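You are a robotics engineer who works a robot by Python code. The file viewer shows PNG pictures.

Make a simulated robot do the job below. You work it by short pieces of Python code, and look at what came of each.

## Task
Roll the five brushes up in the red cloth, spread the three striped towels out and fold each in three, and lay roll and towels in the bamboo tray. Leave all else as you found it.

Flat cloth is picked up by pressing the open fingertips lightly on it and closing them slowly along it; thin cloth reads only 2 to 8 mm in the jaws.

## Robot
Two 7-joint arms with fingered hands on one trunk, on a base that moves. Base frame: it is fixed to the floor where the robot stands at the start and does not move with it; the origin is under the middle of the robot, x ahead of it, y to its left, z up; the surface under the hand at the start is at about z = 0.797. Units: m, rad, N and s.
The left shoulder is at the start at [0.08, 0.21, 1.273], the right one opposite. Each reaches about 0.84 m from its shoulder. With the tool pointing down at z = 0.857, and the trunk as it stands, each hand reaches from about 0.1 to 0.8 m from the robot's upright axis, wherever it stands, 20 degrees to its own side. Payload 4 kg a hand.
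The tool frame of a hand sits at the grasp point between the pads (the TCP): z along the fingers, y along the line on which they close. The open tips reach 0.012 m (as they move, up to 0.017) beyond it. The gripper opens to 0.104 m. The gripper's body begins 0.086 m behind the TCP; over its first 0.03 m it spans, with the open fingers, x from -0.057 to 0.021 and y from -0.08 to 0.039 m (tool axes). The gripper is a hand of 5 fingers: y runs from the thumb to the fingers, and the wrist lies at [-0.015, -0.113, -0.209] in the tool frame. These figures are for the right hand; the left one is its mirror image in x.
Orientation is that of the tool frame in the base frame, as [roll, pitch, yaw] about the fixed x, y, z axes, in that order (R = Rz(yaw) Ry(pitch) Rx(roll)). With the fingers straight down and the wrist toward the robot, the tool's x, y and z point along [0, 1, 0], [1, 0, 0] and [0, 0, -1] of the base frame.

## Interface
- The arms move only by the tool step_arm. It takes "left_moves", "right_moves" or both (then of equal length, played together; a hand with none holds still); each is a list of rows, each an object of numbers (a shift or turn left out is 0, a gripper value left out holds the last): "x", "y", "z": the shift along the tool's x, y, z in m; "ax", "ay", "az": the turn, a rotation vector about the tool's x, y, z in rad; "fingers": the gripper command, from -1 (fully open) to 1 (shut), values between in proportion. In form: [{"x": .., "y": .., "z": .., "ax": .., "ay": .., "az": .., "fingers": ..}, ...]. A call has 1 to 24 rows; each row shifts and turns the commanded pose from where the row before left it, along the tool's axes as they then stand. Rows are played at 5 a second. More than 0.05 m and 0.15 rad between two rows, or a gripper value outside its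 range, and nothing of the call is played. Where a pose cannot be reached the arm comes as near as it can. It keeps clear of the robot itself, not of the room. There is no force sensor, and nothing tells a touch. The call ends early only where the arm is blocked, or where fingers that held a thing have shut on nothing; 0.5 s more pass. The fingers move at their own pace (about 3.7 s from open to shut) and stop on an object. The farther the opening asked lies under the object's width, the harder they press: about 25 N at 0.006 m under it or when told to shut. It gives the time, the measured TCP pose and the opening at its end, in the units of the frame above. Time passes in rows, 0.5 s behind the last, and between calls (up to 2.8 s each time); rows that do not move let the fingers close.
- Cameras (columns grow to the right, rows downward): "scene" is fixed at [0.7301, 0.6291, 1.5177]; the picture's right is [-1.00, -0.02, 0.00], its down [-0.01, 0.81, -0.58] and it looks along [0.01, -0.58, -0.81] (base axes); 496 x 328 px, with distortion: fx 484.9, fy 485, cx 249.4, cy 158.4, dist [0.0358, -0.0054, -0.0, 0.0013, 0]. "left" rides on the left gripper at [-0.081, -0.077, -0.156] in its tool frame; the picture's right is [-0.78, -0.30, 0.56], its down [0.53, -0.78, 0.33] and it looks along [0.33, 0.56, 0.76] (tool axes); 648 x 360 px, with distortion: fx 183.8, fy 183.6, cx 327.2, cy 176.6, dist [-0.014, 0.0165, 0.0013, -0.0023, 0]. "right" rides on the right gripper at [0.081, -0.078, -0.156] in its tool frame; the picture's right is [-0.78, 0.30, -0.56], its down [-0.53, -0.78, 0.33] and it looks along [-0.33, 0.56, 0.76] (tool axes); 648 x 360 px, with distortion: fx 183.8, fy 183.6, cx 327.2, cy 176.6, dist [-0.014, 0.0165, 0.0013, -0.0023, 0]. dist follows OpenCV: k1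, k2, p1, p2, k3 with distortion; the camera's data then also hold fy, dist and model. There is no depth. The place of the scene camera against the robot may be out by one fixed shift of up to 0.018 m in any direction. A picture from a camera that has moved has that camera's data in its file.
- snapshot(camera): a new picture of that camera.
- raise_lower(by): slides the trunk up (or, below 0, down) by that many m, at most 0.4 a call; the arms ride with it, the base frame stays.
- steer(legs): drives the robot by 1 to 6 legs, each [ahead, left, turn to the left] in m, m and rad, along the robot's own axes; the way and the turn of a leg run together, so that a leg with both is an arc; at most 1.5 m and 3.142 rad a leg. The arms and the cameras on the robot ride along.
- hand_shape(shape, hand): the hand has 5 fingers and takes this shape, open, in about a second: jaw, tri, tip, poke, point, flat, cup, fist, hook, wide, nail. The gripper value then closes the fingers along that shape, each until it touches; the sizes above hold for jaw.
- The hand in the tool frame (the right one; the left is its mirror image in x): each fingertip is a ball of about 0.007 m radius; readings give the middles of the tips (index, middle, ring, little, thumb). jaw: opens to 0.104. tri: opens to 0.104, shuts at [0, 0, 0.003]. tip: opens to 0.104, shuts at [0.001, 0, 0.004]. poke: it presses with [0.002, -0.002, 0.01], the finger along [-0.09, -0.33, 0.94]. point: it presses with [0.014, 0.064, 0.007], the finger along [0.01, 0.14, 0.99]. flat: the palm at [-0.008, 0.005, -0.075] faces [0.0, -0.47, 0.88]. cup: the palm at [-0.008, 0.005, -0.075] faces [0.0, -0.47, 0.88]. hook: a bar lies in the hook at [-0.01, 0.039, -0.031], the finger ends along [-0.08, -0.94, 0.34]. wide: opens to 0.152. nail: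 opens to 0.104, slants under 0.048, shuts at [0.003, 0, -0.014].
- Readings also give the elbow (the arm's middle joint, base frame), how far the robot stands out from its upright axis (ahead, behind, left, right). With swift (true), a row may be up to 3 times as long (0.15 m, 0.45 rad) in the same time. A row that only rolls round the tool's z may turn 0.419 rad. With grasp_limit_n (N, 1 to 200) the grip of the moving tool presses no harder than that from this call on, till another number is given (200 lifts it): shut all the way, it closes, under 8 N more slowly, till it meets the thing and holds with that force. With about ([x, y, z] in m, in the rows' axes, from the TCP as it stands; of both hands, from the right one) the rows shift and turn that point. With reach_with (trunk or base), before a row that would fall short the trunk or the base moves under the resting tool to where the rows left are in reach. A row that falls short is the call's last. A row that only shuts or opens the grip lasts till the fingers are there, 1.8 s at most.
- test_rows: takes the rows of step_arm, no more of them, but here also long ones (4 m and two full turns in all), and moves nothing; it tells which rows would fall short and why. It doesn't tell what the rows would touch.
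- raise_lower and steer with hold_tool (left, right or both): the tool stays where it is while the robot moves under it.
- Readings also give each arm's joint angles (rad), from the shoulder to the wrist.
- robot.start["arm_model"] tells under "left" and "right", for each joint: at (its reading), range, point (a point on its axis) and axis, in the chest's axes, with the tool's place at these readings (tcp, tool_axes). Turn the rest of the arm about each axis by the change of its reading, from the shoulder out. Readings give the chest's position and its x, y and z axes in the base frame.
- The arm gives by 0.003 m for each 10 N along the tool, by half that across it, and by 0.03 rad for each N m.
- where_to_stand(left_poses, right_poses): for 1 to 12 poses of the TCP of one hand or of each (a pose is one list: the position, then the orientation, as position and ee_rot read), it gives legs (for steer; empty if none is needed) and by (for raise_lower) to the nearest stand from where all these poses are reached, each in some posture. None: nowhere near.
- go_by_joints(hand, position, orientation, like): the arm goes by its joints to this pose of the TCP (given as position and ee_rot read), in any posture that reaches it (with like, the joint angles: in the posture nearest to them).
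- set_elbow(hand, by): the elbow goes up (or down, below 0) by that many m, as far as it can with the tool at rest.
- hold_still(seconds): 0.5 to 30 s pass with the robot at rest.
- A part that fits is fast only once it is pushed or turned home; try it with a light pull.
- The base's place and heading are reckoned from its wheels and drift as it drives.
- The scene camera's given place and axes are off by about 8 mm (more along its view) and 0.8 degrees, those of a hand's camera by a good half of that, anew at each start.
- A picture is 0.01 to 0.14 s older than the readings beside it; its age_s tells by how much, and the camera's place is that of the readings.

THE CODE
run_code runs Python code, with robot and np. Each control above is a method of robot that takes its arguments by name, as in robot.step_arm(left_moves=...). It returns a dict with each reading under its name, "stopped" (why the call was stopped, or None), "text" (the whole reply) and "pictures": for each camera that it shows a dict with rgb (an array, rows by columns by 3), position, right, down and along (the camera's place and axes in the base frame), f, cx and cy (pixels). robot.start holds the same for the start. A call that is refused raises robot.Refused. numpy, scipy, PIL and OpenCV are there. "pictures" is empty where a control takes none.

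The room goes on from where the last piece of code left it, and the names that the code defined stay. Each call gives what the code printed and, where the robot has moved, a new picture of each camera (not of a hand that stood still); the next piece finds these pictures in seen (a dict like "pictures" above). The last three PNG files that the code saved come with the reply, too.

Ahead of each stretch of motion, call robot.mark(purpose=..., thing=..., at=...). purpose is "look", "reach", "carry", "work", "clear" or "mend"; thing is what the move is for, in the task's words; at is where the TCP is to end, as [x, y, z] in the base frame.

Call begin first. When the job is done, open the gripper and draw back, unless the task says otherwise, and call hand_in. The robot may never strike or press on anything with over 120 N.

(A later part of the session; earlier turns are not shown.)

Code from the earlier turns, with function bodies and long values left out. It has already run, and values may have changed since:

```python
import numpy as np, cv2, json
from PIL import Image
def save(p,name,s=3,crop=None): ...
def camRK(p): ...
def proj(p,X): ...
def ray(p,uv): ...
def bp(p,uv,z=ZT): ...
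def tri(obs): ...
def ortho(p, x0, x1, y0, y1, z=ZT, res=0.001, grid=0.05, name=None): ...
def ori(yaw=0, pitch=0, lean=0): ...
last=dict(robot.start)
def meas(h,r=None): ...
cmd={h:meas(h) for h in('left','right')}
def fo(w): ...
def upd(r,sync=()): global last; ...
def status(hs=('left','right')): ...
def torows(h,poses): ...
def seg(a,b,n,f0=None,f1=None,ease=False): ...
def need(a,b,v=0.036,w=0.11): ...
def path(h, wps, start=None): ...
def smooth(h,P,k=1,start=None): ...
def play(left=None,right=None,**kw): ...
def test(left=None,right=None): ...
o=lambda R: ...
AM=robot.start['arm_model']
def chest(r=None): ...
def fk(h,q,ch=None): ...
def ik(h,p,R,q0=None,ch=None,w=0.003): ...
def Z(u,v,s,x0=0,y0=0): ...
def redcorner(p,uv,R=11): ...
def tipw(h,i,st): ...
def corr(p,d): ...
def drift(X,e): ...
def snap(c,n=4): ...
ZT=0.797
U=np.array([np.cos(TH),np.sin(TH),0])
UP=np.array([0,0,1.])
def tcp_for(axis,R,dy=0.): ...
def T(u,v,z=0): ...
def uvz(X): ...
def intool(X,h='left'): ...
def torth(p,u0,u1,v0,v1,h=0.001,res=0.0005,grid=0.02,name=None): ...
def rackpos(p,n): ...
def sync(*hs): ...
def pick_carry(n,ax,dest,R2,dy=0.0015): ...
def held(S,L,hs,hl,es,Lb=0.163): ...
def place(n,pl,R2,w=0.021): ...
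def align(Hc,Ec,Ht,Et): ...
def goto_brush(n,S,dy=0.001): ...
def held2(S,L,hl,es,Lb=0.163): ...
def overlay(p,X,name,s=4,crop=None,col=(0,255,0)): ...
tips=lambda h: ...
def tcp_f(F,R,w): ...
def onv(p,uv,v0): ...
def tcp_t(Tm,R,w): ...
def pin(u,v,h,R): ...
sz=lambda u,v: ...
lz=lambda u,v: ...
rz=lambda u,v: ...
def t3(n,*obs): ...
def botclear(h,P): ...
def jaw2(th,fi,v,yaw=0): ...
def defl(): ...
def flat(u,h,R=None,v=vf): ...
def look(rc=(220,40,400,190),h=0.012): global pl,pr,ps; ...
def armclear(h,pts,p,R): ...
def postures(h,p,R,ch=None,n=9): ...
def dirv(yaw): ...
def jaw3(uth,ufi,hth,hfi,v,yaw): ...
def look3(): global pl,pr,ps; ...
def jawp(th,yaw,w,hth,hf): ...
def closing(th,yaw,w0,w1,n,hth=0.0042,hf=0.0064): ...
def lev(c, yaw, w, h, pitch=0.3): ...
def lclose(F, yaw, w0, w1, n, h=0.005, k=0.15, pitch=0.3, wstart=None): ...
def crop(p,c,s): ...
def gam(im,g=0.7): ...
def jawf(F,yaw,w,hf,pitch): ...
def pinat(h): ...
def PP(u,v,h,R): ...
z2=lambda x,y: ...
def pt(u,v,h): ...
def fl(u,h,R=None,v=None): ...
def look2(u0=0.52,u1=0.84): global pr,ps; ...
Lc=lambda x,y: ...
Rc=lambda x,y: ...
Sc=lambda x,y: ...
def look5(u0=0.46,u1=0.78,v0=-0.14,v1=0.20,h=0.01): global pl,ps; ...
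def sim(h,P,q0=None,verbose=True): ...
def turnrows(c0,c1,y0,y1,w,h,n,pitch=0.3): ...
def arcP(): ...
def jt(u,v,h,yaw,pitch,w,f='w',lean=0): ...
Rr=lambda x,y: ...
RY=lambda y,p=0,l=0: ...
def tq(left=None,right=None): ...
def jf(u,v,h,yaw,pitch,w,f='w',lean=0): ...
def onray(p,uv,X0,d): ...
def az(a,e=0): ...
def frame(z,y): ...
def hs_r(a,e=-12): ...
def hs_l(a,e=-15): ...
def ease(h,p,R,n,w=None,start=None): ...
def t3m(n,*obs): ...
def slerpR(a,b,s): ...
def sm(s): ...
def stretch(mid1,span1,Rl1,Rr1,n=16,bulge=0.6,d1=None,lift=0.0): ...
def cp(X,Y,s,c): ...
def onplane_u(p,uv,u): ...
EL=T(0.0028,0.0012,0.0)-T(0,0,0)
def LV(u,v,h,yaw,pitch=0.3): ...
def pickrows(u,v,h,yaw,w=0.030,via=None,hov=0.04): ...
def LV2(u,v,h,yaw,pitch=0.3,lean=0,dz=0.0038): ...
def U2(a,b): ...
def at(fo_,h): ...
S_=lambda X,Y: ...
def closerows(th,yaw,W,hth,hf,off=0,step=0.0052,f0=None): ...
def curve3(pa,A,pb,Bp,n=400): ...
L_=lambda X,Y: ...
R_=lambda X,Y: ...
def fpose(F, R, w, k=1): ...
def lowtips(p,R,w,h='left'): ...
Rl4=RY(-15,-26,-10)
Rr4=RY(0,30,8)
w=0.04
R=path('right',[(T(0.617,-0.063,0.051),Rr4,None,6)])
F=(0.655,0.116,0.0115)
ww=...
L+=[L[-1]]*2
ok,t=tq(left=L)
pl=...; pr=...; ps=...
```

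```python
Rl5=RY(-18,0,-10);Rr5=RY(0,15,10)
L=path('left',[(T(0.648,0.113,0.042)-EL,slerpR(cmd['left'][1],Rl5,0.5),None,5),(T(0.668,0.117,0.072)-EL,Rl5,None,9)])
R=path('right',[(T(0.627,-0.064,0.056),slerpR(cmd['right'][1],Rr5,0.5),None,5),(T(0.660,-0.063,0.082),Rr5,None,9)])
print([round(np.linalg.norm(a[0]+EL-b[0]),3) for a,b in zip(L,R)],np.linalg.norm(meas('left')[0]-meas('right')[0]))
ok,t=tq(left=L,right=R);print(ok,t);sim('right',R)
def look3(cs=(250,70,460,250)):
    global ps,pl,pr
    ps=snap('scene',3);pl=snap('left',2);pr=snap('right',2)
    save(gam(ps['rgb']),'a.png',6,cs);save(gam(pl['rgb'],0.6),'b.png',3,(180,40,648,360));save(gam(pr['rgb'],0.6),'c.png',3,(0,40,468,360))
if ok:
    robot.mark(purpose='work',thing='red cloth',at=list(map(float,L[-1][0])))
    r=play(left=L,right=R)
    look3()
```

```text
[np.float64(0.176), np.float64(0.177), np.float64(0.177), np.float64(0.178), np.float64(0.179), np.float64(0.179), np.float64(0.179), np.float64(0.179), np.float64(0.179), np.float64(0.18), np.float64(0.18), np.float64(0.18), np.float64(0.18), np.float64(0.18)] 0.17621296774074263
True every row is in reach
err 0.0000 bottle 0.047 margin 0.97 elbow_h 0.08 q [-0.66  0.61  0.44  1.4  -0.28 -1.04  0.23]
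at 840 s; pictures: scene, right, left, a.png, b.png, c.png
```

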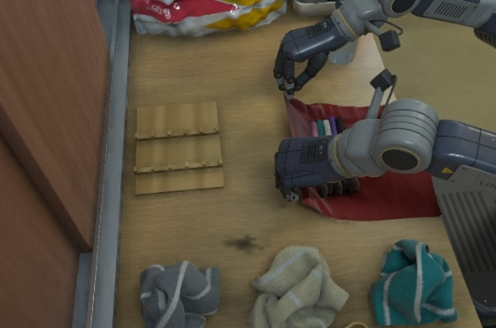

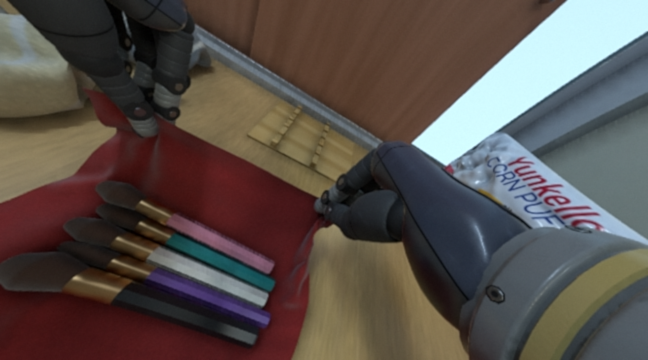

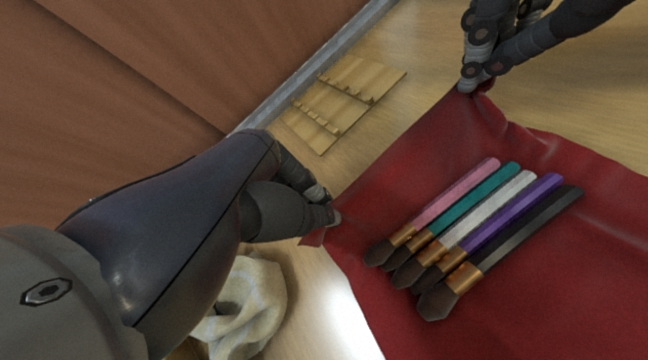

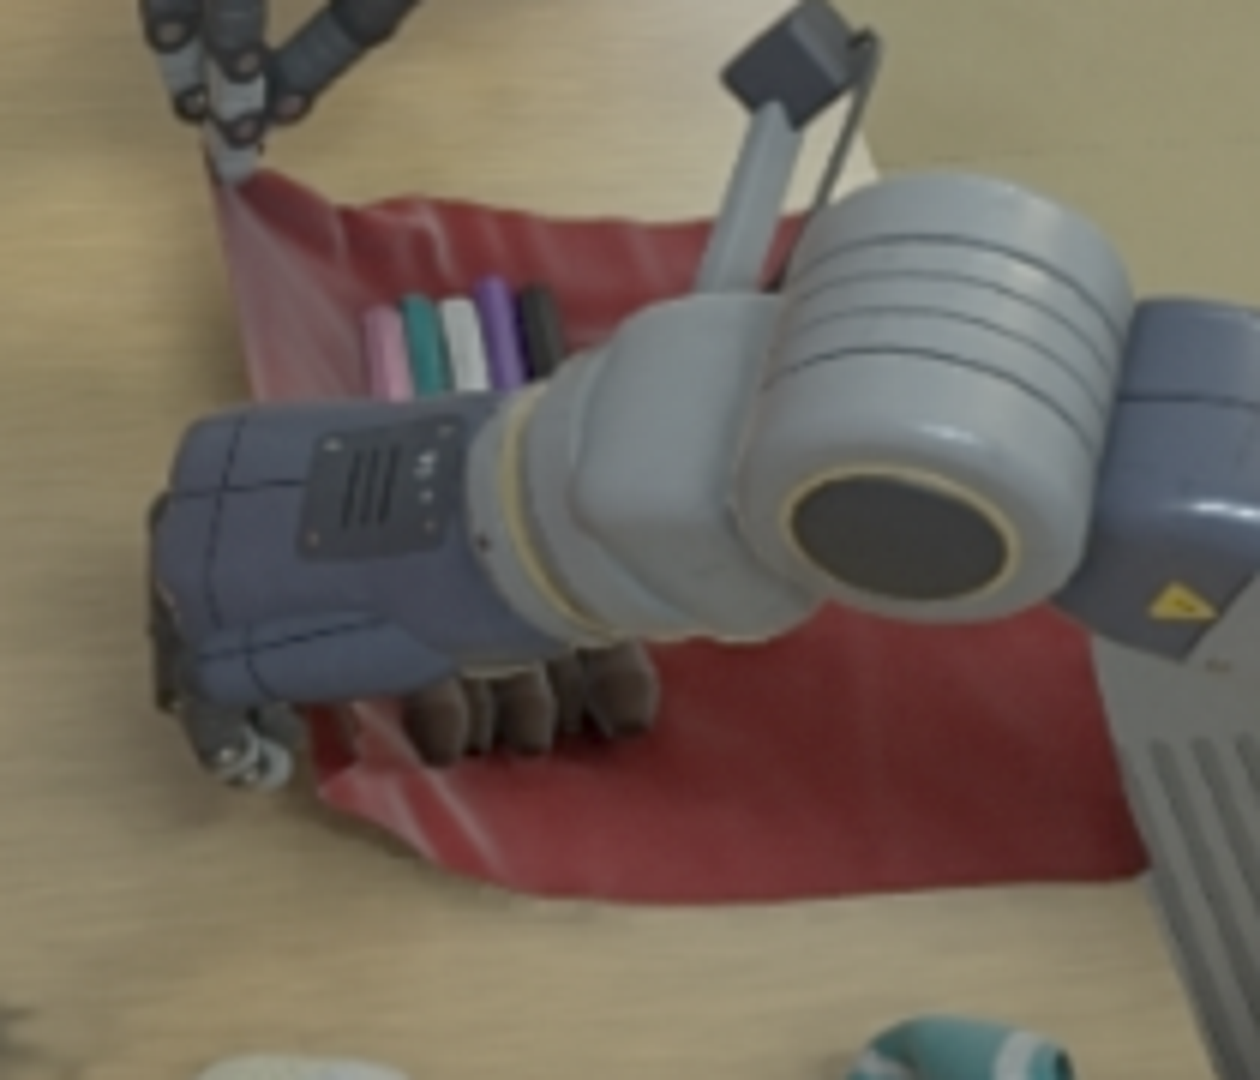

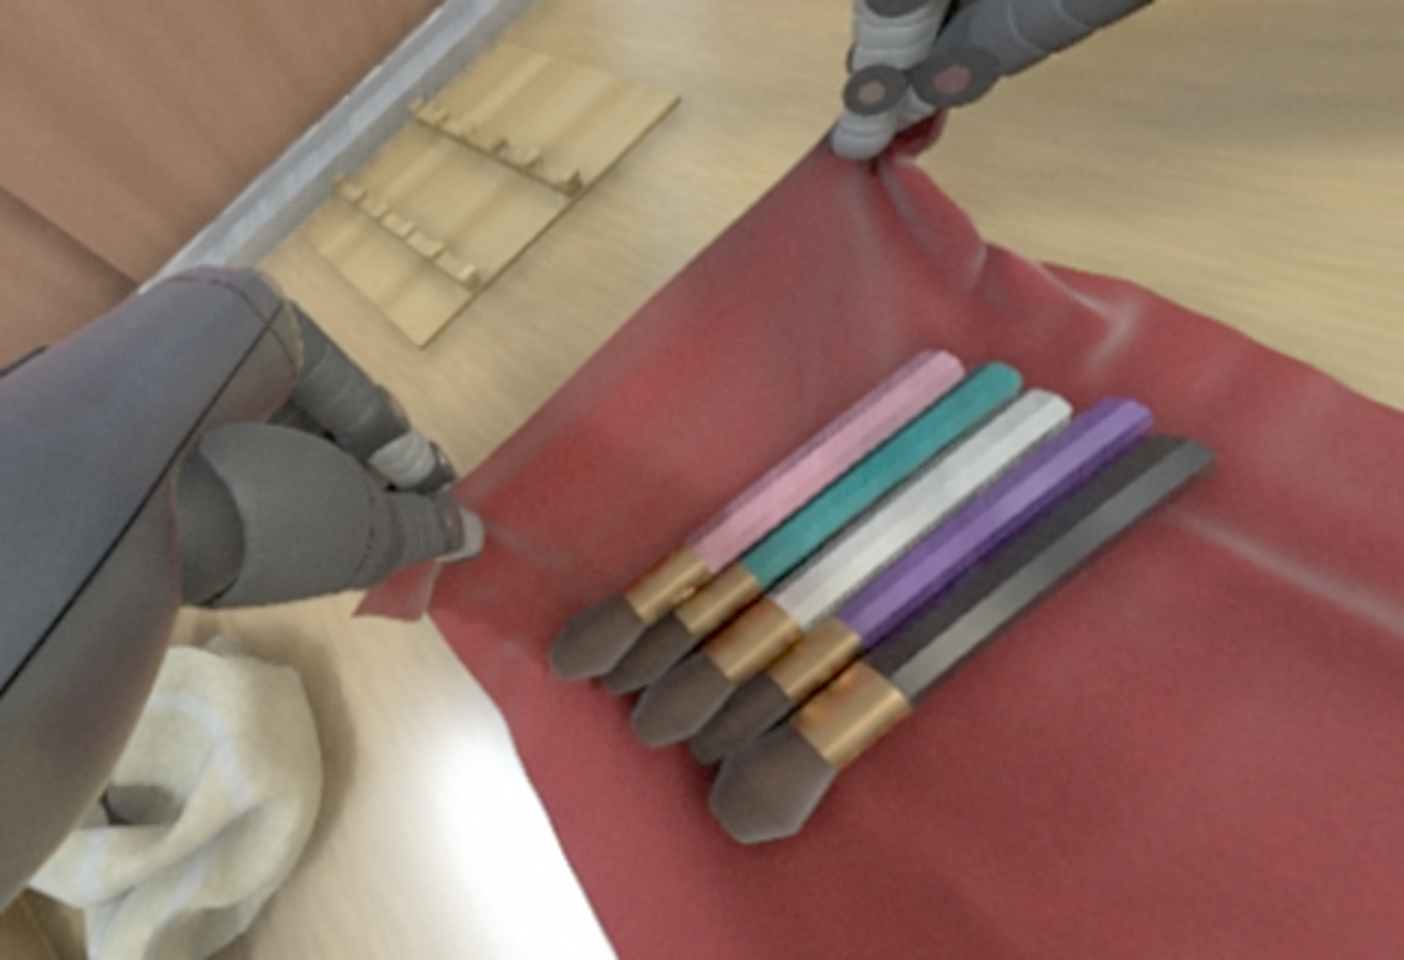

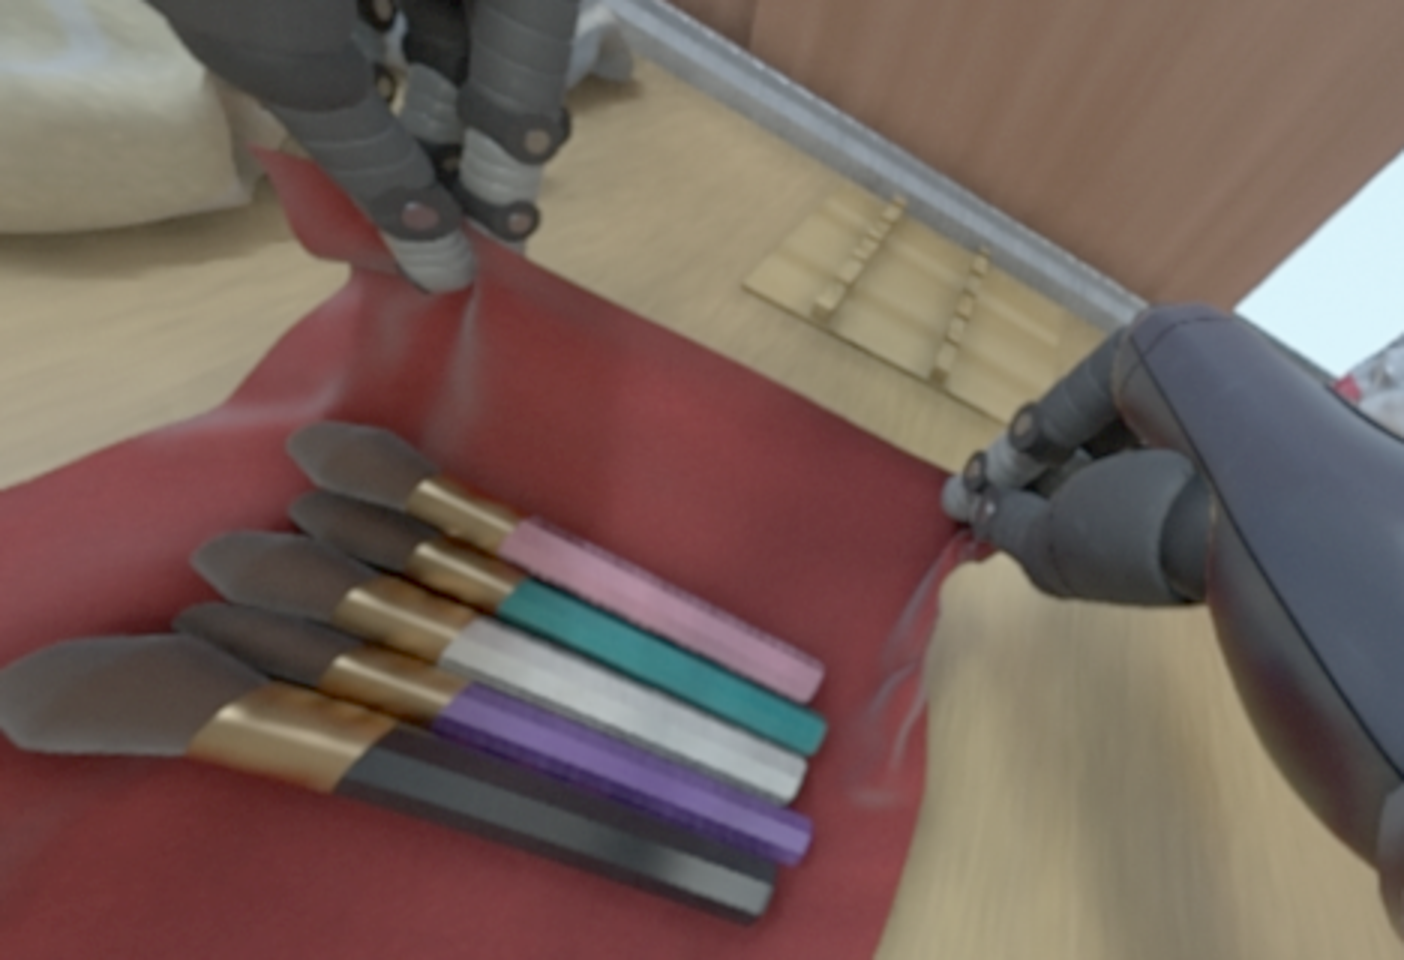

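```python
L_=lambda X,Y:(pl,cp(X,Y,3,(180,40)));R_=lambda X,Y:(pr,cp(X,Y,3,(0,40)));S_=lambda X,Y:(ps,cp(X,Y,6,(250,70)))
t3m('pink tip',L_(558,665),R_(290,447),S_(443,762));t3m('pink tail',L_(948,362),R_(815,682),S_(381,310));t3m('black tip',L_(730,828),R_(2,705),S_(633,732));t3m('black tail',L_(1190,445),R_(765,897),S_(537,290))
print(uvz(meas('left')[0]),uvz(meas('right')[0]))
ps=snap('scene',6)
Image.fromarray(gam(torth(ps,0.36,0.72,-0.14,0.24,h=0.002,res=0.0004),0.6)).save('a.png');save(gam(ps['rgb'],0.6),'b.png',12,(410,185,470,240));save(gam(pl['rgb'],0.6),'c.png',2)
```

```text
pink tip [0.622 0.126 0.018] [1.7 3.4 2.2]
pink tail [ 0.612 -0.039  0.017] [1.6 0.1 1.5]
black tip [0.562 0.115 0.007] [2.5 3.2 3.4]
black tail [ 0.559 -0.051  0.009] [0.3 0.2 0.4]
[0.6678 0.1166 0.0736] [ 0.6591 -0.0612  0.0811]
at 840 s; pictures: a.png, b.png, c.png
```

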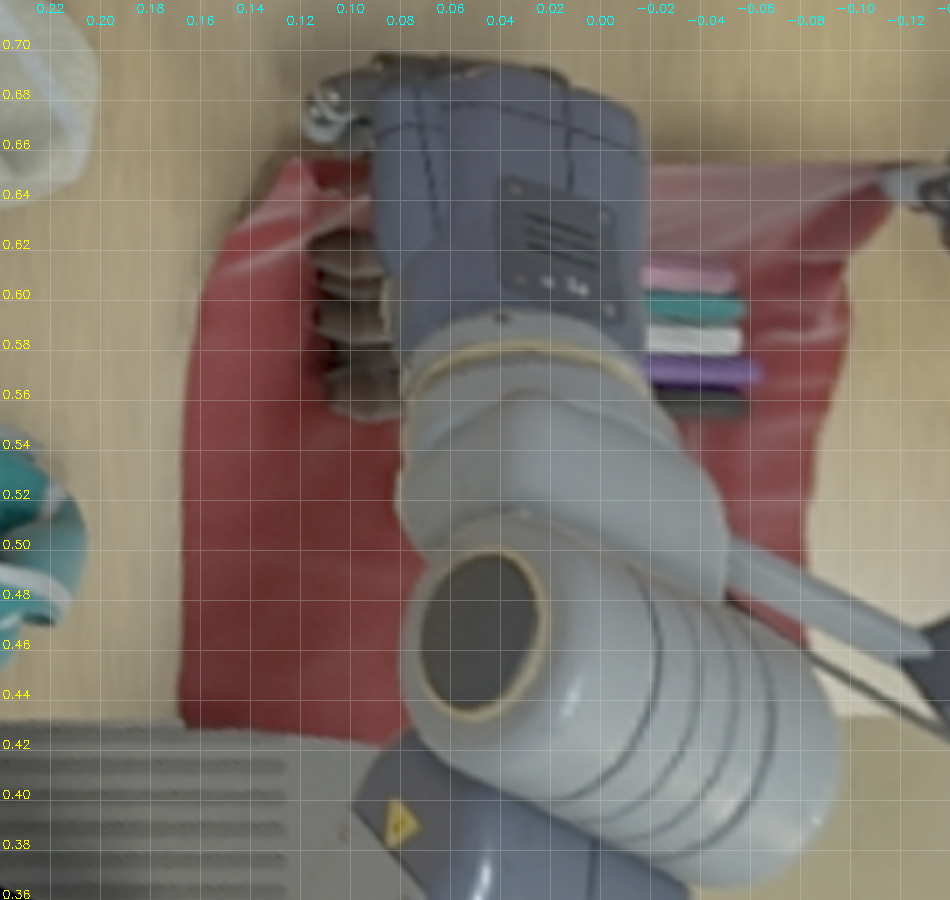

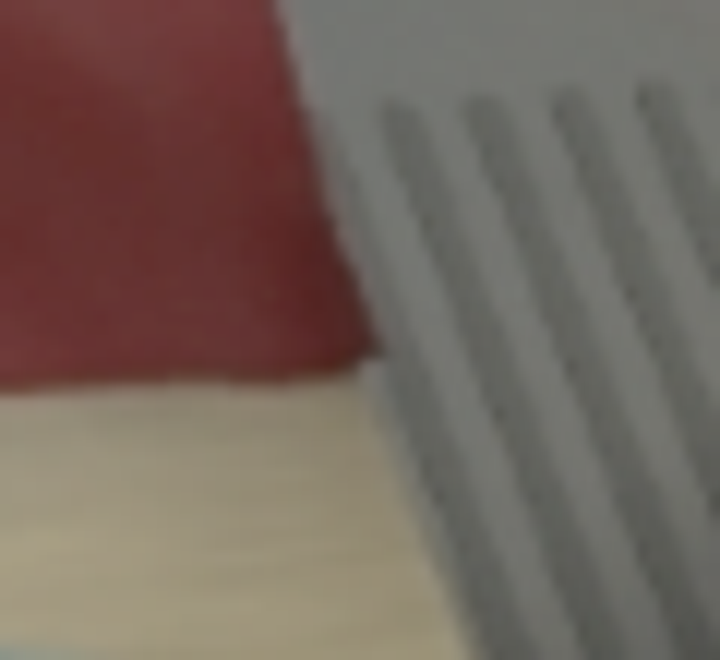

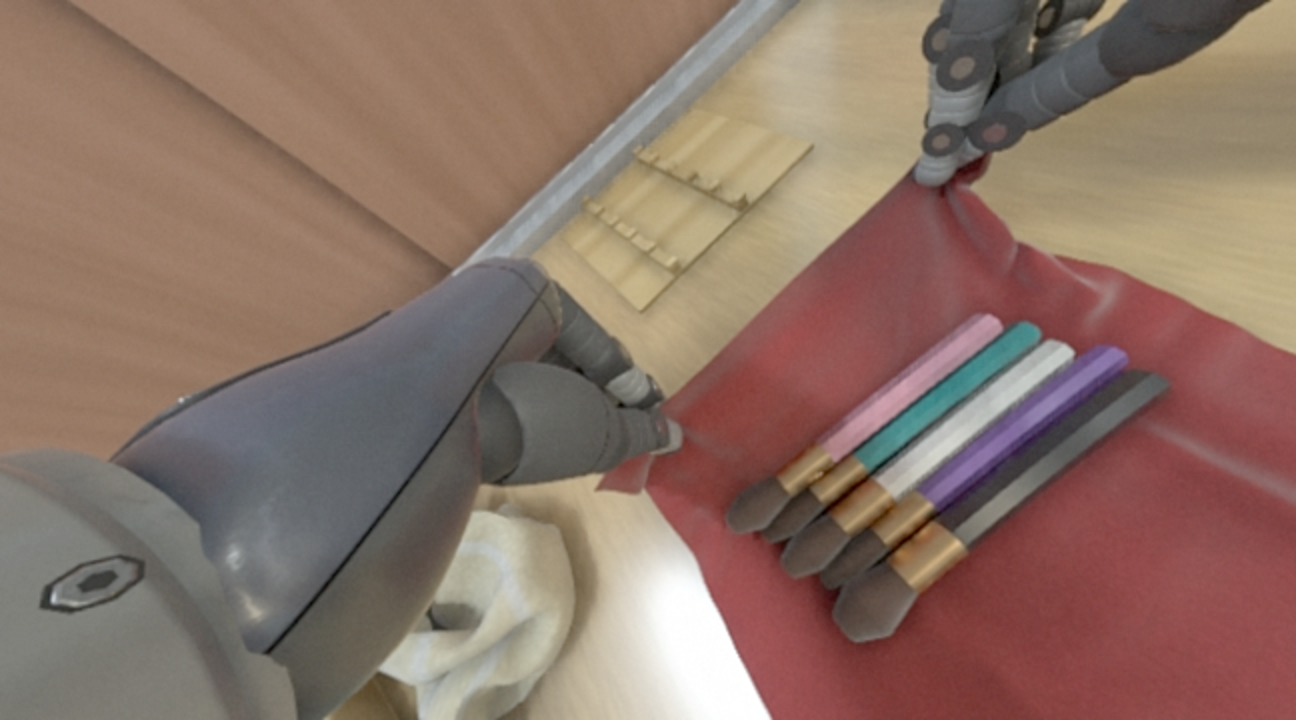

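```python
Rl6=RY(-20,40,-12);Rr6=RY(0,40,12)
arc=[(0.638,0.091,0.2),(0.605,0.094,0.4),(0.573,0.075,0.65),(0.553,0.047,0.85),(0.546,0.029,1.0)]
L=smooth('left',path('left',[(T(u+0.002,0.119,h-0.002)-EL,slerpR(Rl5,Rl6,s),None,3) for u,h,s in arc]),1)
R=smooth('right',path('right',[(T(u-0.004,-0.062,h+0.003),slerpR(Rr5,Rr6,s),None,3) for u,h,s in arc]),1)
ok,t=tq(left=L,right=R);print(ok,t);sim('right',R)
if ok:
    robot.mark(purpose='work',thing='red cloth',at=list(map(float,L[-1][0])))
    r=play(left=L,right=R)
    look3()
```

```text
True every row is in reach
err 0.0000 bottle 0.050 margin 0.79 elbow_h 0.07 q [-0.93 -0.07  0.32  1.7  -0.99 -0.52  1.21]
at 844 s; pictures: scene, right, left, a.png, b.png, c.png
```

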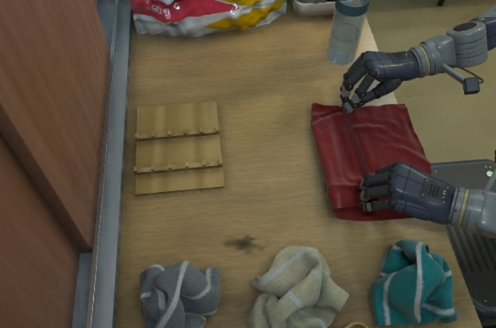

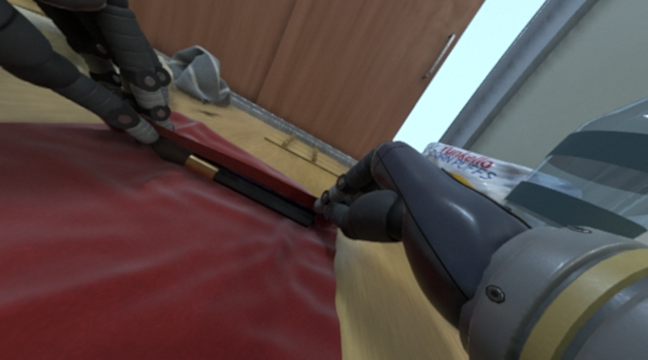

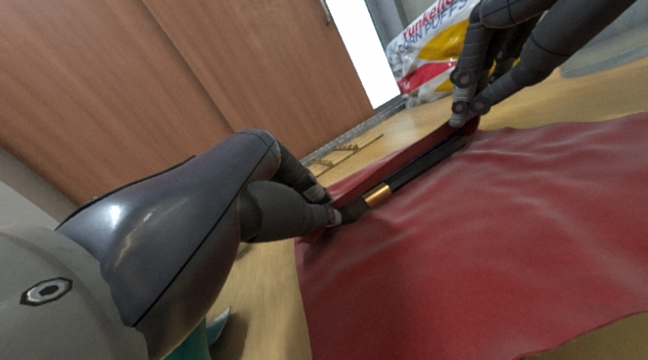

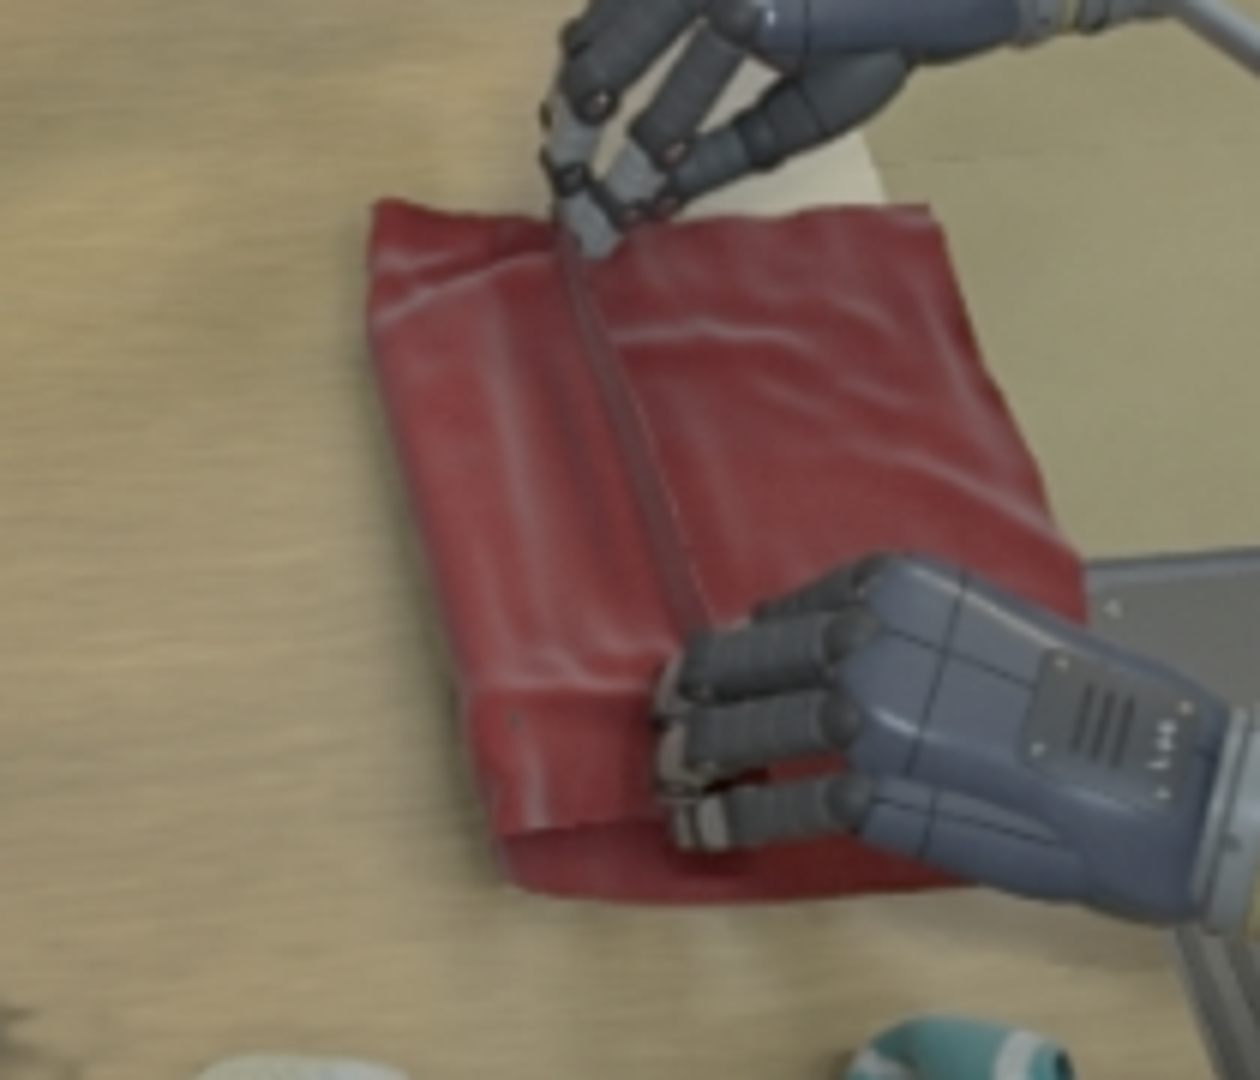

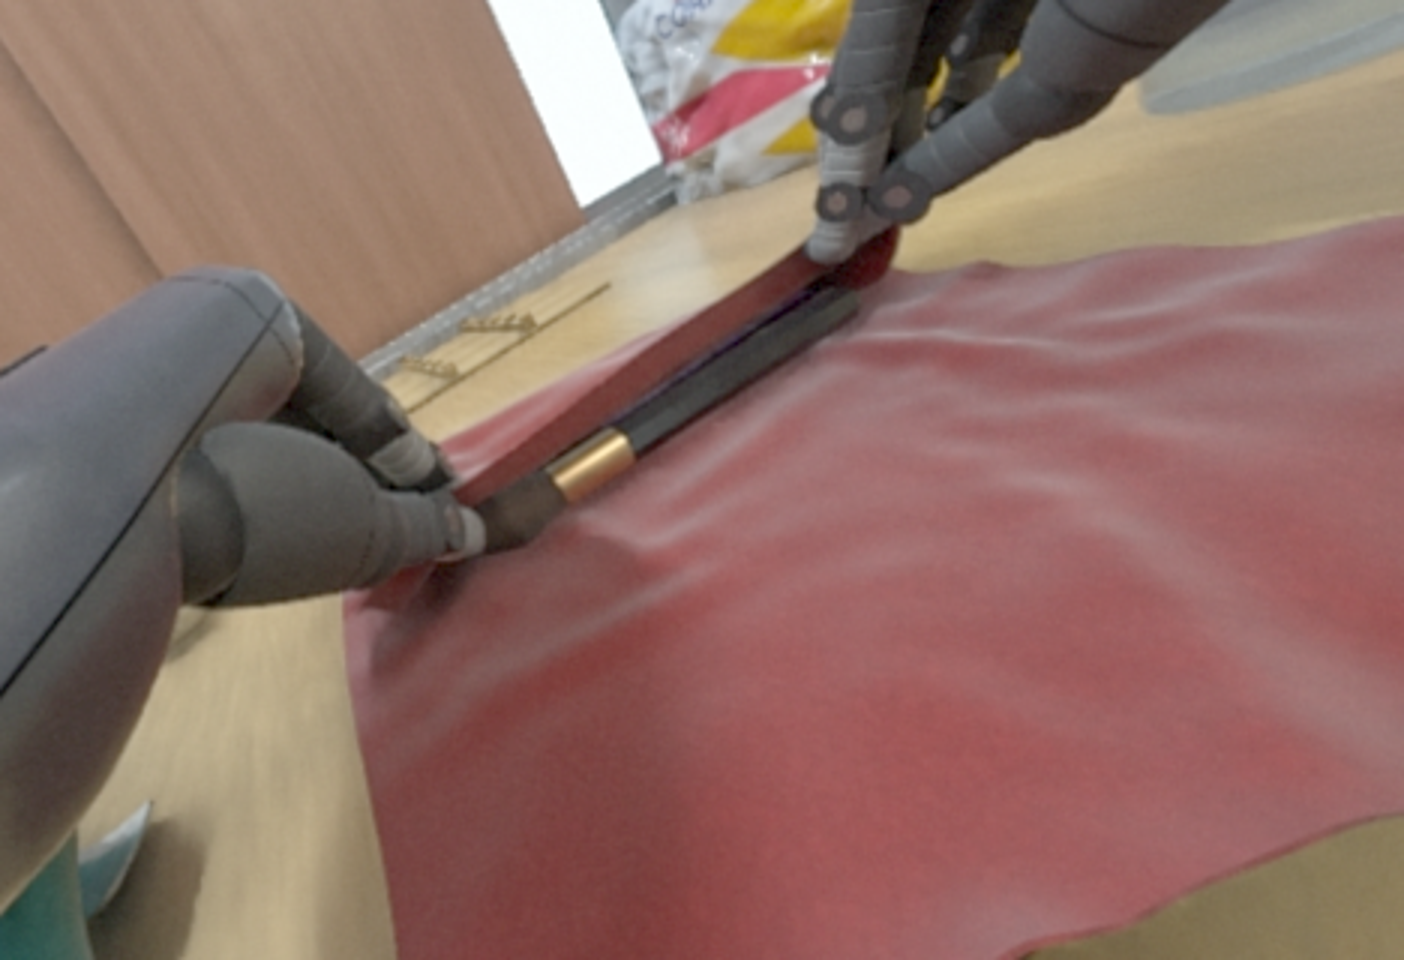

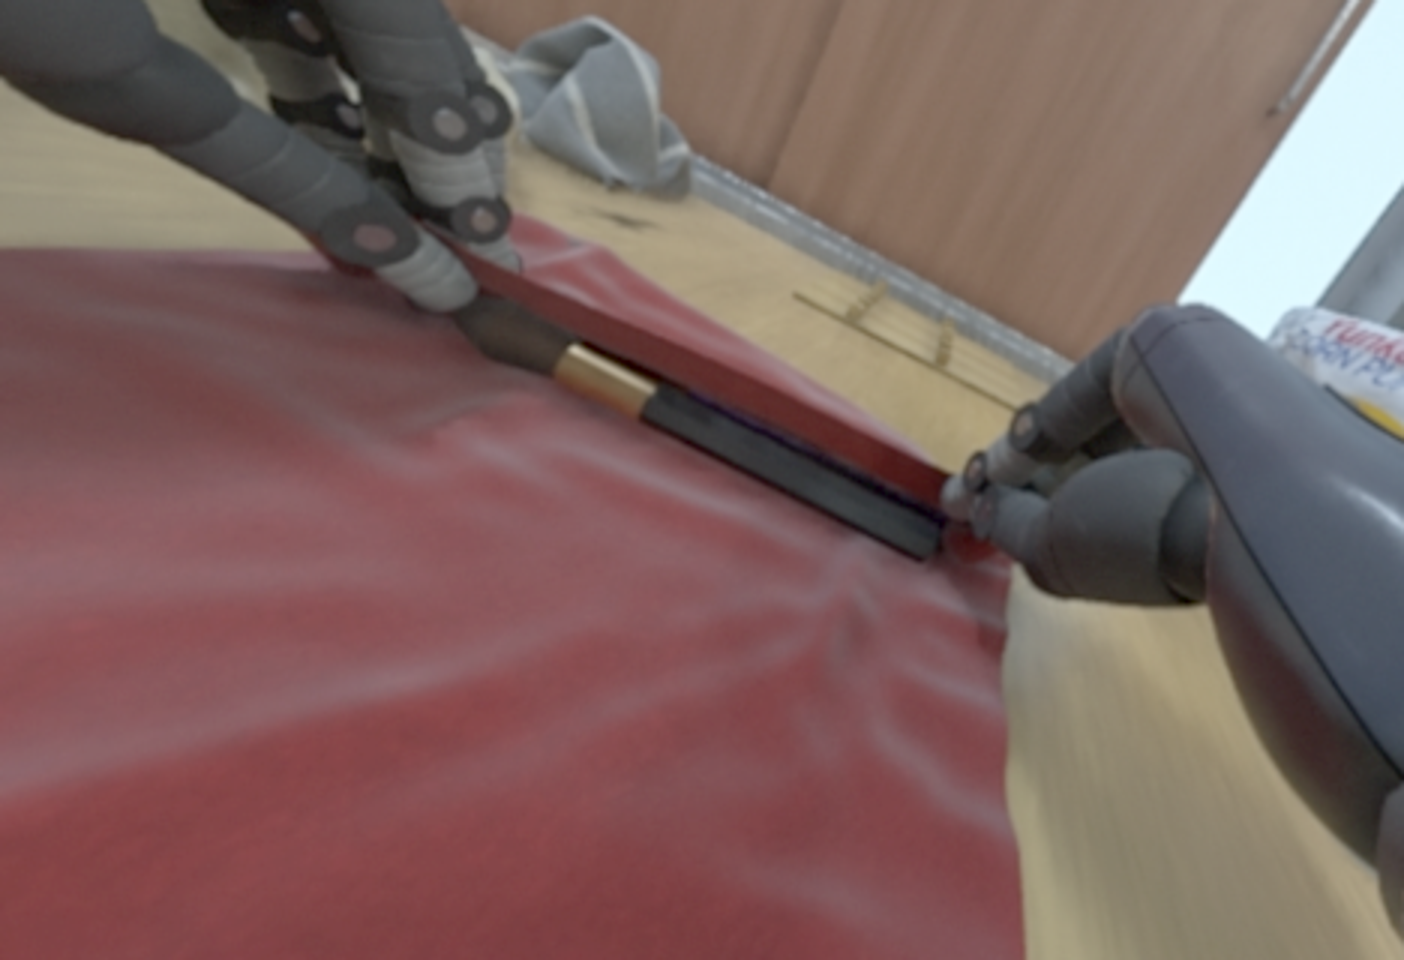

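```python
L_=lambda X,Y:(pl,cp(X,Y,3,(180,40)));R_=lambda X,Y:(pr,cp(X,Y,3,(0,40)));S_=lambda X,Y:(ps,cp(X,Y,6,(250,70)))
t3m('black tail',L_(853,300),R_(930,543));t3m('black j',L_(622,450),R_(648,402));t3m('black fj',L_(555,483),R_(565,362))
El=[cp(x,y,3,(180,40)) for x,y in [(1010,957),(1060,938),(1135,922),(1200,888),(1270,857),(1340,828),(1402,813)]]
Es=[cp(x,y,6,(250,70)) for x,y in [(1088,622),(1082,560),(1057,527),(1035,460),(1005,400),(980,355),(960,300),(942,228)]]
print(curve3(pl,El,ps,Es))
Image.fromarray(gam(torth(ps,0.36,0.72,-0.14,0.24,h=0.002,res=0.0004),0.6)).save('a.png')
for h in('left','right'): print([uvz(x).round(4).tolist() for x in tips(h)])
```

```text
black tail [ 0.545 -0.051  0.009] [0.9 0.9]
black j [0.551 0.054 0.009] [0.3 0.3]
black fj [0.55  0.081 0.012] [1.4 1.4]
[[0.424 0.096 0.01  0.013]
 [0.422 0.091 0.007 0.009]
 [0.42  0.086 0.002 0.003]
 [0.419 0.08  0.002 0.   ]
 [0.418 0.073 0.002 0.   ]
 [0.416 0.066 0.003 0.   ]
 [0.415 0.06  0.002 0.   ]]
[[0.5544, 0.1115, 0.0285], [0.5551, 0.1249, 0.024], [0.5607, 0.1421, 0.0235], [0.5625, 0.1599, 0.0303], [0.5465, 0.1167, 0.0204]]
[[0.5453, -0.052, 0.0304], [0.5477, -0.0704, 0.0265], [0.5448, -0.088, 0.0266], [0.5426, -0.1055, 0.0346], [0.5453, -0.0596, 0.0337]]
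at 844 s; pictures: a.png
```

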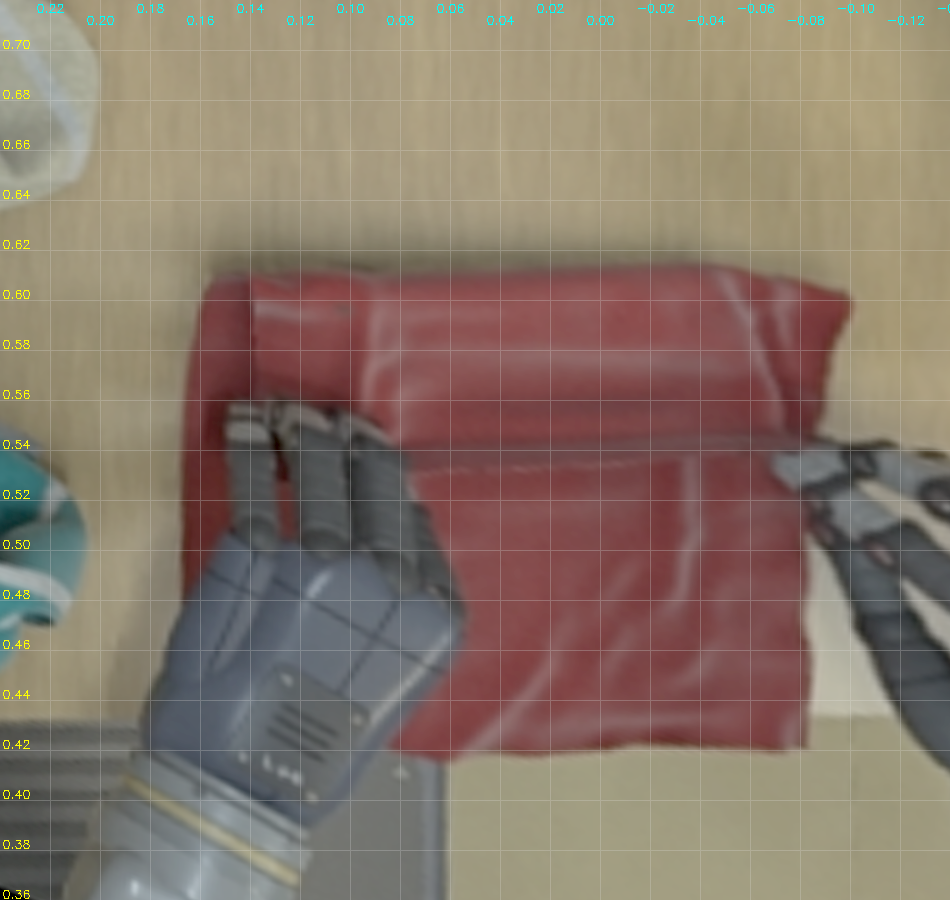

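```python
pl0,Rl0=cmd['left'];pr0,Rr0=cmd['right']
def openrows(p0,R0,w=0.03,lift=0.007,n=6,back=0.0):
    return [(p0+UP*lift*min(1,(i+1)/(n-1))-U*back*(i+1)/n,R0,fo(w)) for i in range(n)]
L=openrows(pl0,Rl0,0.028,0.006,5,0.004);R=openrows(pr0-UP*0.003,Rr0,0.032,0.006,5,0.004)
Rl7=RY(-14,50,-6);Rr7=RY(-2,50,6)
L+=smooth('left',path('left',[(pl0-U*0.025+UP*0.014,Rl0,None,2),(T(0.485,0.134,0.055),slerpR(Rl0,Rl7,0.5),0.045,2),(T(0.435,0.143,0.05),Rl7,None,3)],start=L[-1][:2]),1,start=L[-1][:2])
R+=smooth('right',path('right',[(pr0-U*0.025+UP*0.010,Rr0,None,2),(T(0.485,-0.062,0.055),slerpR(Rr0,Rr7,0.5),0.045,2),(T(0.435,-0.060,0.05),Rr7,None,3)],start=R[-1][:2]),1,start=R[-1][:2])
ok,t=tq(left=L,right=R);print(ok,t);sim('right',R);sim('left',L)
for (ly,ll,ry,rl) in [(-14,-6,-2,6),(-20,-6,-8,0),(-25,0,-16,0),(-16,0,-16,0),(-20,-8,0,8),(-30,0,0,0)]:
    a=jf(0.4245,0.143,0.006,ly,58,0.045,lean=ll);b=jf(0.4245,-0.06,0.006,ry,58,0.045,lean=rl)
    print((ly,ll,ry,rl),tq(left=L[:9]+path('left',[(a[0]+UP*0.04,a[1],None,4),(a[0],a[1],None,3)],start=L[8][:2]),right=R[:9]+path('right',[(b[0]+UP*0.04,b[1],None,4),(b[0],b[1],None,3)],start=R[8][:2])))
```

```text
False left hand would fall short: row 12 (row 12: joint 1, 3 at its end (1 is at the shoulder); short by 0.009 m and 0.017 rad; another posture of the arm reaches the last pose; with reach_with the robot looks for a place from
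err 0.0000 bottle 0.098 margin 0.74 elbow_h 0.08 q [-1.1  -0.28  0.01  1.8  -1.54 -1.04  1.67]
err 0.0143 bottle 0.342 margin 0.03 elbow_h 0.23 q [ 1.84  1.05 -2.54  1.92  1.2   0.53 -0.44]
(-14, -6, -2, 6) (False, 'left hand would fall short: row 12, 13, 14, 15, 16 (row 12: joint 1, 3 at its end (1 is at the shoulder); short by 0.022 m and 0.07 rad; another posture of the arm reaches the last pose; with reach_with the robot looks f')
(-20, -6, -8, 0) (False, 'left hand would fall short: row 12, 13, 15 (row 12: joint 1, 3 at its end (1 is at the shoulder); short by 0.014 m and 0.035 rad; another posture of the arm reaches the last pose; with reach_with the robot looks for a pl')
(-25, 0, -16, 0) (False, 'left hand would fall short: row 12, 13, 14, 16 (row 12: joint 1, 3 at its end (1 is at the shoulder); short by 0.014 m and 0.035 rad; another posture of the arm reaches the last pose; with reach_with the robot looks for ')
(-16, 0, -16, 0) (False, 'left hand would fall short: row 11, 12, 13, 14, 15, 16 (row 11: joint 1, 3 at its end (1 is at the shoulder); short by 0.003 m and 0.017 rad; another posture of the arm reaches the last pose; with reach_with the robot lo')
(-20, -8, 0, 8) (False, 'left hand would fall short: row 12, 13, 15 (row 12: joint 1, 3 at its end (1 is at the shoulder); short by 0.011 m and 0.017 rad; another posture of the arm reaches the last pose; with reach_with the robot looks for a pl')
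(-30, 0, 0, 0) (False, 'left hand would fall short: row 13, 15 (row 13: joint 1, 3 at its end (1 is at the shoulder); short by 0.023 m and 0.07 rad; another posture of the arm reaches the last pose; with reach_with the robot looks for a place f')
at 848 s; pictures: scene
```

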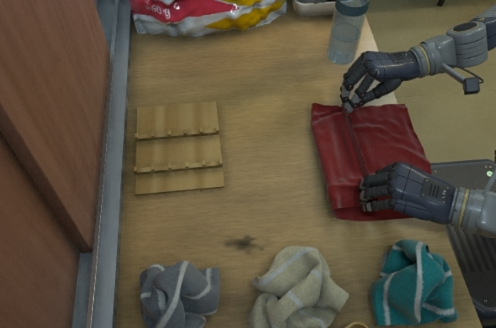

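```python
status(['left','right']); print(np.round(AM['left']['range'],2).tolist())
print(uvz(np.array(last['left_elbow'])))
for (ly,ll) in [(-14,-6),(-20,-6),(-25,0),(-16,0),(-8,-12)]:
    a=jf(0.4245,0.143,0.006,ly,58,0.045,lean=ll)
    for q0 in ([0.93,-0.18,-1.1,1.84,-0.25,-0.55,0.1],[1.1,0.2,-1.2,1.9,0.5,-0.3,-0.3],[1.2,0.3,-0.6,1.9,1.4,-0.5,-1.5]):
        q,e,er,pts=ik('left',a[0],a[1],np.array(q0));print((ly,ll),q.round(2),round(e,4),uvz(pts[3]).round(3))
```

```text
left p [0.5311 0.1789 0.8248] err mm [2.7 0.1 0.8] rot [-0.5 -0.  -0.2] open 0.0 elbow [0.102, 0.434, 1.03] q [1.351, 1.049, -2.18, 1.656, 1.335, 0.284, -0.211]
right p [0.5451 0.0008 0.8279] err mm [-0.4  1.  -1.1] rot [ 0.2 -0.  -0.2] open 0.0 elbow [0.114, -0.282, 0.872] q [-0.934, -0.075, 0.321, 1.703, -0.983, -0.522, 1.204]
t 843.6 stopped None chest [0.0381, -0.049, 1.1699]
[[-1.87, 1.87], [-1.15, 2.16], [-2.57, 2.57], [0.03, 2.57], [-2.86, 2.86], [-2.01, 2.01], [-3.0, 3.0]]
[0.1505 0.4197 0.233 ]
(-14, -6) [ 0.02 -0.56  0.3   1.58 -0.77  0.91  0.84] 0.0001 [-0.066  0.146  0.129]
(-14, -6) [ 1.35 -0.52 -0.21  1.58  1.59 -1.5  -2.02] 0.0001 [ 0.069 -0.005  0.123]
(-14, -6) [ 1.11 -0.5  -0.12  1.58  1.71 -1.39 -2.03] 0.0001 [0.036 0.012 0.12 ]
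(-20, -6) [ 0.11 -0.48  0.36  1.54 -0.99  1.07  1.02] 0.0001 [-0.044  0.132  0.115]
(-20, -6) [ 1.37 -0.44 -0.24  1.55  1.55 -1.58 -1.97] 0.0001 [0.076 0.015 0.11 ]
(-20, -6) [ 1.12 -0.42 -0.12  1.55  1.66 -1.48 -1.97] 0.0001 [0.047 0.03  0.107]
(-25, 0) [ 0.13 -0.48  0.35  1.55 -1.01  1.08  0.98] 0.0001 [-0.043  0.129  0.115]
(-25, 0) [ 1.37 -0.44 -0.24  1.55  1.55 -1.58 -2.02] 0.0001 [0.075 0.014 0.11 ]
(-25, 0) [ 1.12 -0.42 -0.12  1.55  1.66 -1.48 -2.02] 0.0001 [0.046 0.03  0.107]
(-16, 0) [ 0.06 -0.58  0.24  1.6  -0.72  0.86  0.72] 0.0001 [-0.072  0.14   0.133]
(-16, 0) [ 1.34 -0.56 -0.2   1.6   1.61 -1.46 -2.11] 0.0001 [ 0.065 -0.015  0.13 ]
(-16, 0) [ 1.11 -0.55 -0.12  1.6   1.73 -1.34 -2.12] 0.0001 [0.031 0.002 0.127]
(-8, -12) [ 0.03 -0.56  0.28  1.58 -0.73  0.9   0.86] 0.0001 [-0.067  0.146  0.13 ]
(-8, -12) [ 1.35 -0.53 -0.21  1.58  1.61 -1.49 -1.99] 0.0001 [ 0.069 -0.008  0.125]
(-8, -12) [ 1.11 -0.51 -0.12  1.58  1.73 -1.37 -2.  ] 0.0001 [0.035 0.009 0.121]
at 848 s; pictures: none, as the robot has not moved
```

```python
robot.mark(purpose='reach',thing='red cloth',at=list(map(float,cmd['left'][0])))
r=upd(robot.set_elbow(hand='left',by=-0.15));status(['left'])
for (ly,ll,ry,rl) in [(-14,-6,-2,6),(-20,-6,-8,0),(-25,0,-16,0),(-16,0,-16,0),(-20,-8,0,8),(-30,0,0,0)]:
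    a=jf(0.4245,0.143,0.006,ly,58,0.045,lean=ll);b=jf(0.4245,-0.06,0.006,ry,58,0.045,lean=rl)
    print((ly,ll,ry,rl),tq(left=L[:9]+path('left',[(a[0]+UP*0.04,a[1],None,4),(a[0],a[1],None,3)],start=L[8][:2]),right=R[:9]+path('right',[(b[0]+UP*0.04,b[1],None,4),(b[0],b[1],None,3)],start=R[8][:2])))
```

```text
left p [0.5307 0.1788 0.8252] err mm [2.3 0.  1.2] rot [-0.5  0.2 -0.2] open 0.0 elbow [0.049, 0.374, 0.957] q [1.569, 0.747, -2.002, 1.655, -0.754, 0.134, 1.574]
t 851.0 stopped None chest [0.0379, -0.0492, 1.1713]
(-14, -6, -2, 6) (False, 'left hand would fall short: row 12, 13, 14, 15, 16 (row 12: joint 1, 3 at its end (1 is at the shoulder); short by 0.022 m and 0.07 rad; another posture of the arm reaches the last pose; with reach_with the robot looks f')
(-20, -6, -8, 0) (False, 'left hand would fall short: row 12, 13, 15 (row 12: joint 1, 3 at its end (1 is at the shoulder); short by 0.014 m and 0.035 rad; another posture of the arm reaches the last pose; with reach_with the robot looks for a pl')
(-25, 0, -16, 0) (False, 'left hand would fall short: row 12, 13, 14, 16 (row 12: joint 1, 3 at its end (1 is at the shoulder); short by 0.014 m and 0.035 rad; another posture of the arm reaches the last pose; with reach_with the robot looks for ')
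(-16, 0, -16, 0) (False, 'left hand would fall short: row 11, 12, 13, 14, 15, 16 (row 11: joint 1, 3 at its end (1 is at the shoulder); short by 0.003 m and 0.017 rad; another posture of the arm reaches the last pose; with reach_with the robot lo')
(-20, -8, 0, 8) (False, 'left hand would fall short: row 12, 13, 15 (row 12: joint 1, 3 at its end (1 is at the shoulder); short by 0.011 m and 0.017 rad; another posture of the arm reaches the last pose; with reach_with the robot looks for a pl')
(-30, 0, 0, 0) (False, 'left hand would fall short: row 13, 15 (row 13: joint 1, 3 at its end (1 is at the shoulder); short by 0.023 m and 0.07 rad; another posture of the arm reaches the last pose; with reach_with the robot looks for a place f')
at 852 s; pictures: scene
```

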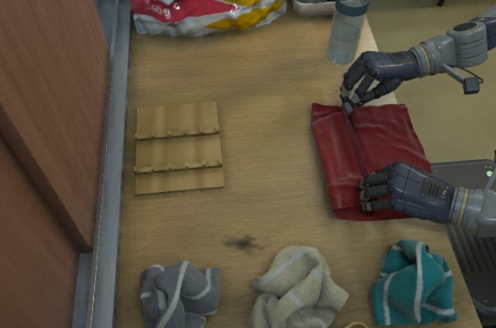

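```python
pl0,Rl0=cmd['left']
L=openrows(pl0,Rl0,0.028,0.006,5,0.004)
L+=smooth('left',path('left',[(pl0-U*0.025+UP*0.014,Rl0,None,2),(T(0.505,0.13,0.085),Rl0,0.045,3)],start=L[-1][:2]),1,start=L[-1][:2])
q1=sim('left',L)
a=jf(0.43,0.143,0.075,-16,58,0.045,lean=-4)
for q0 in ([0.1,-0.48,0.36,1.54,-0.99,1.07,1.02],[0.5,-0.48,-0.3,1.7,-0.5,0.7,1.0],[0.9,-0.3,-1.0,1.8,-0.3,0.6,1.0]):
    q2,e,er,pts=ik('left',a[0],a[1],np.array(q0));print(q2.round(2),round(e,4),'elbow',uvz(pts[3]).round(3))
    print([uvz(fk('left',q1+(q2-q1)*s)[0]).round(3).tolist() for s in np.linspace(0,1,7)])
```

```text
err 0.0000 bottle 0.342 margin 0.20 elbow_h 0.16 q [ 1.67  0.99 -2.1   1.91 -0.69  0.04  1.67]
[ 0.15 -0.6   0.28  1.84 -1.    0.86  1.11] 0.0 elbow [-0.073  0.122  0.138]
[[0.505, 0.13, 0.085], [0.556, 0.057, 0.221], [0.565, 0.04, 0.312], [0.563, 0.061, 0.327], [0.549, 0.087, 0.266], [0.502, 0.11, 0.159], [0.412, 0.148, 0.052]]
[ 0.22 -0.59  0.25  1.84 -1.05  0.89  1.14] 0.0 elbow [-0.068  0.11   0.136]
[[0.505, 0.13, 0.085], [0.556, 0.06, 0.219], [0.565, 0.045, 0.309], [0.563, 0.067, 0.325], [0.549, 0.094, 0.267], [0.503, 0.116, 0.161], [0.412, 0.148, 0.052]]
[ 0.63 -0.55  0.07  1.84 -1.28  1.1   1.24] 0.0001 elbow [-0.03   0.051  0.13 ]
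[[0.505, 0.13, 0.085], [0.552, 0.076, 0.208], [0.563, 0.073, 0.292], [0.561, 0.1, 0.311], [0.546, 0.131, 0.263], [0.503, 0.146, 0.166], [0.412, 0.148, 0.052]]
at 852 s; pictures: none, as the robot has not moved
```

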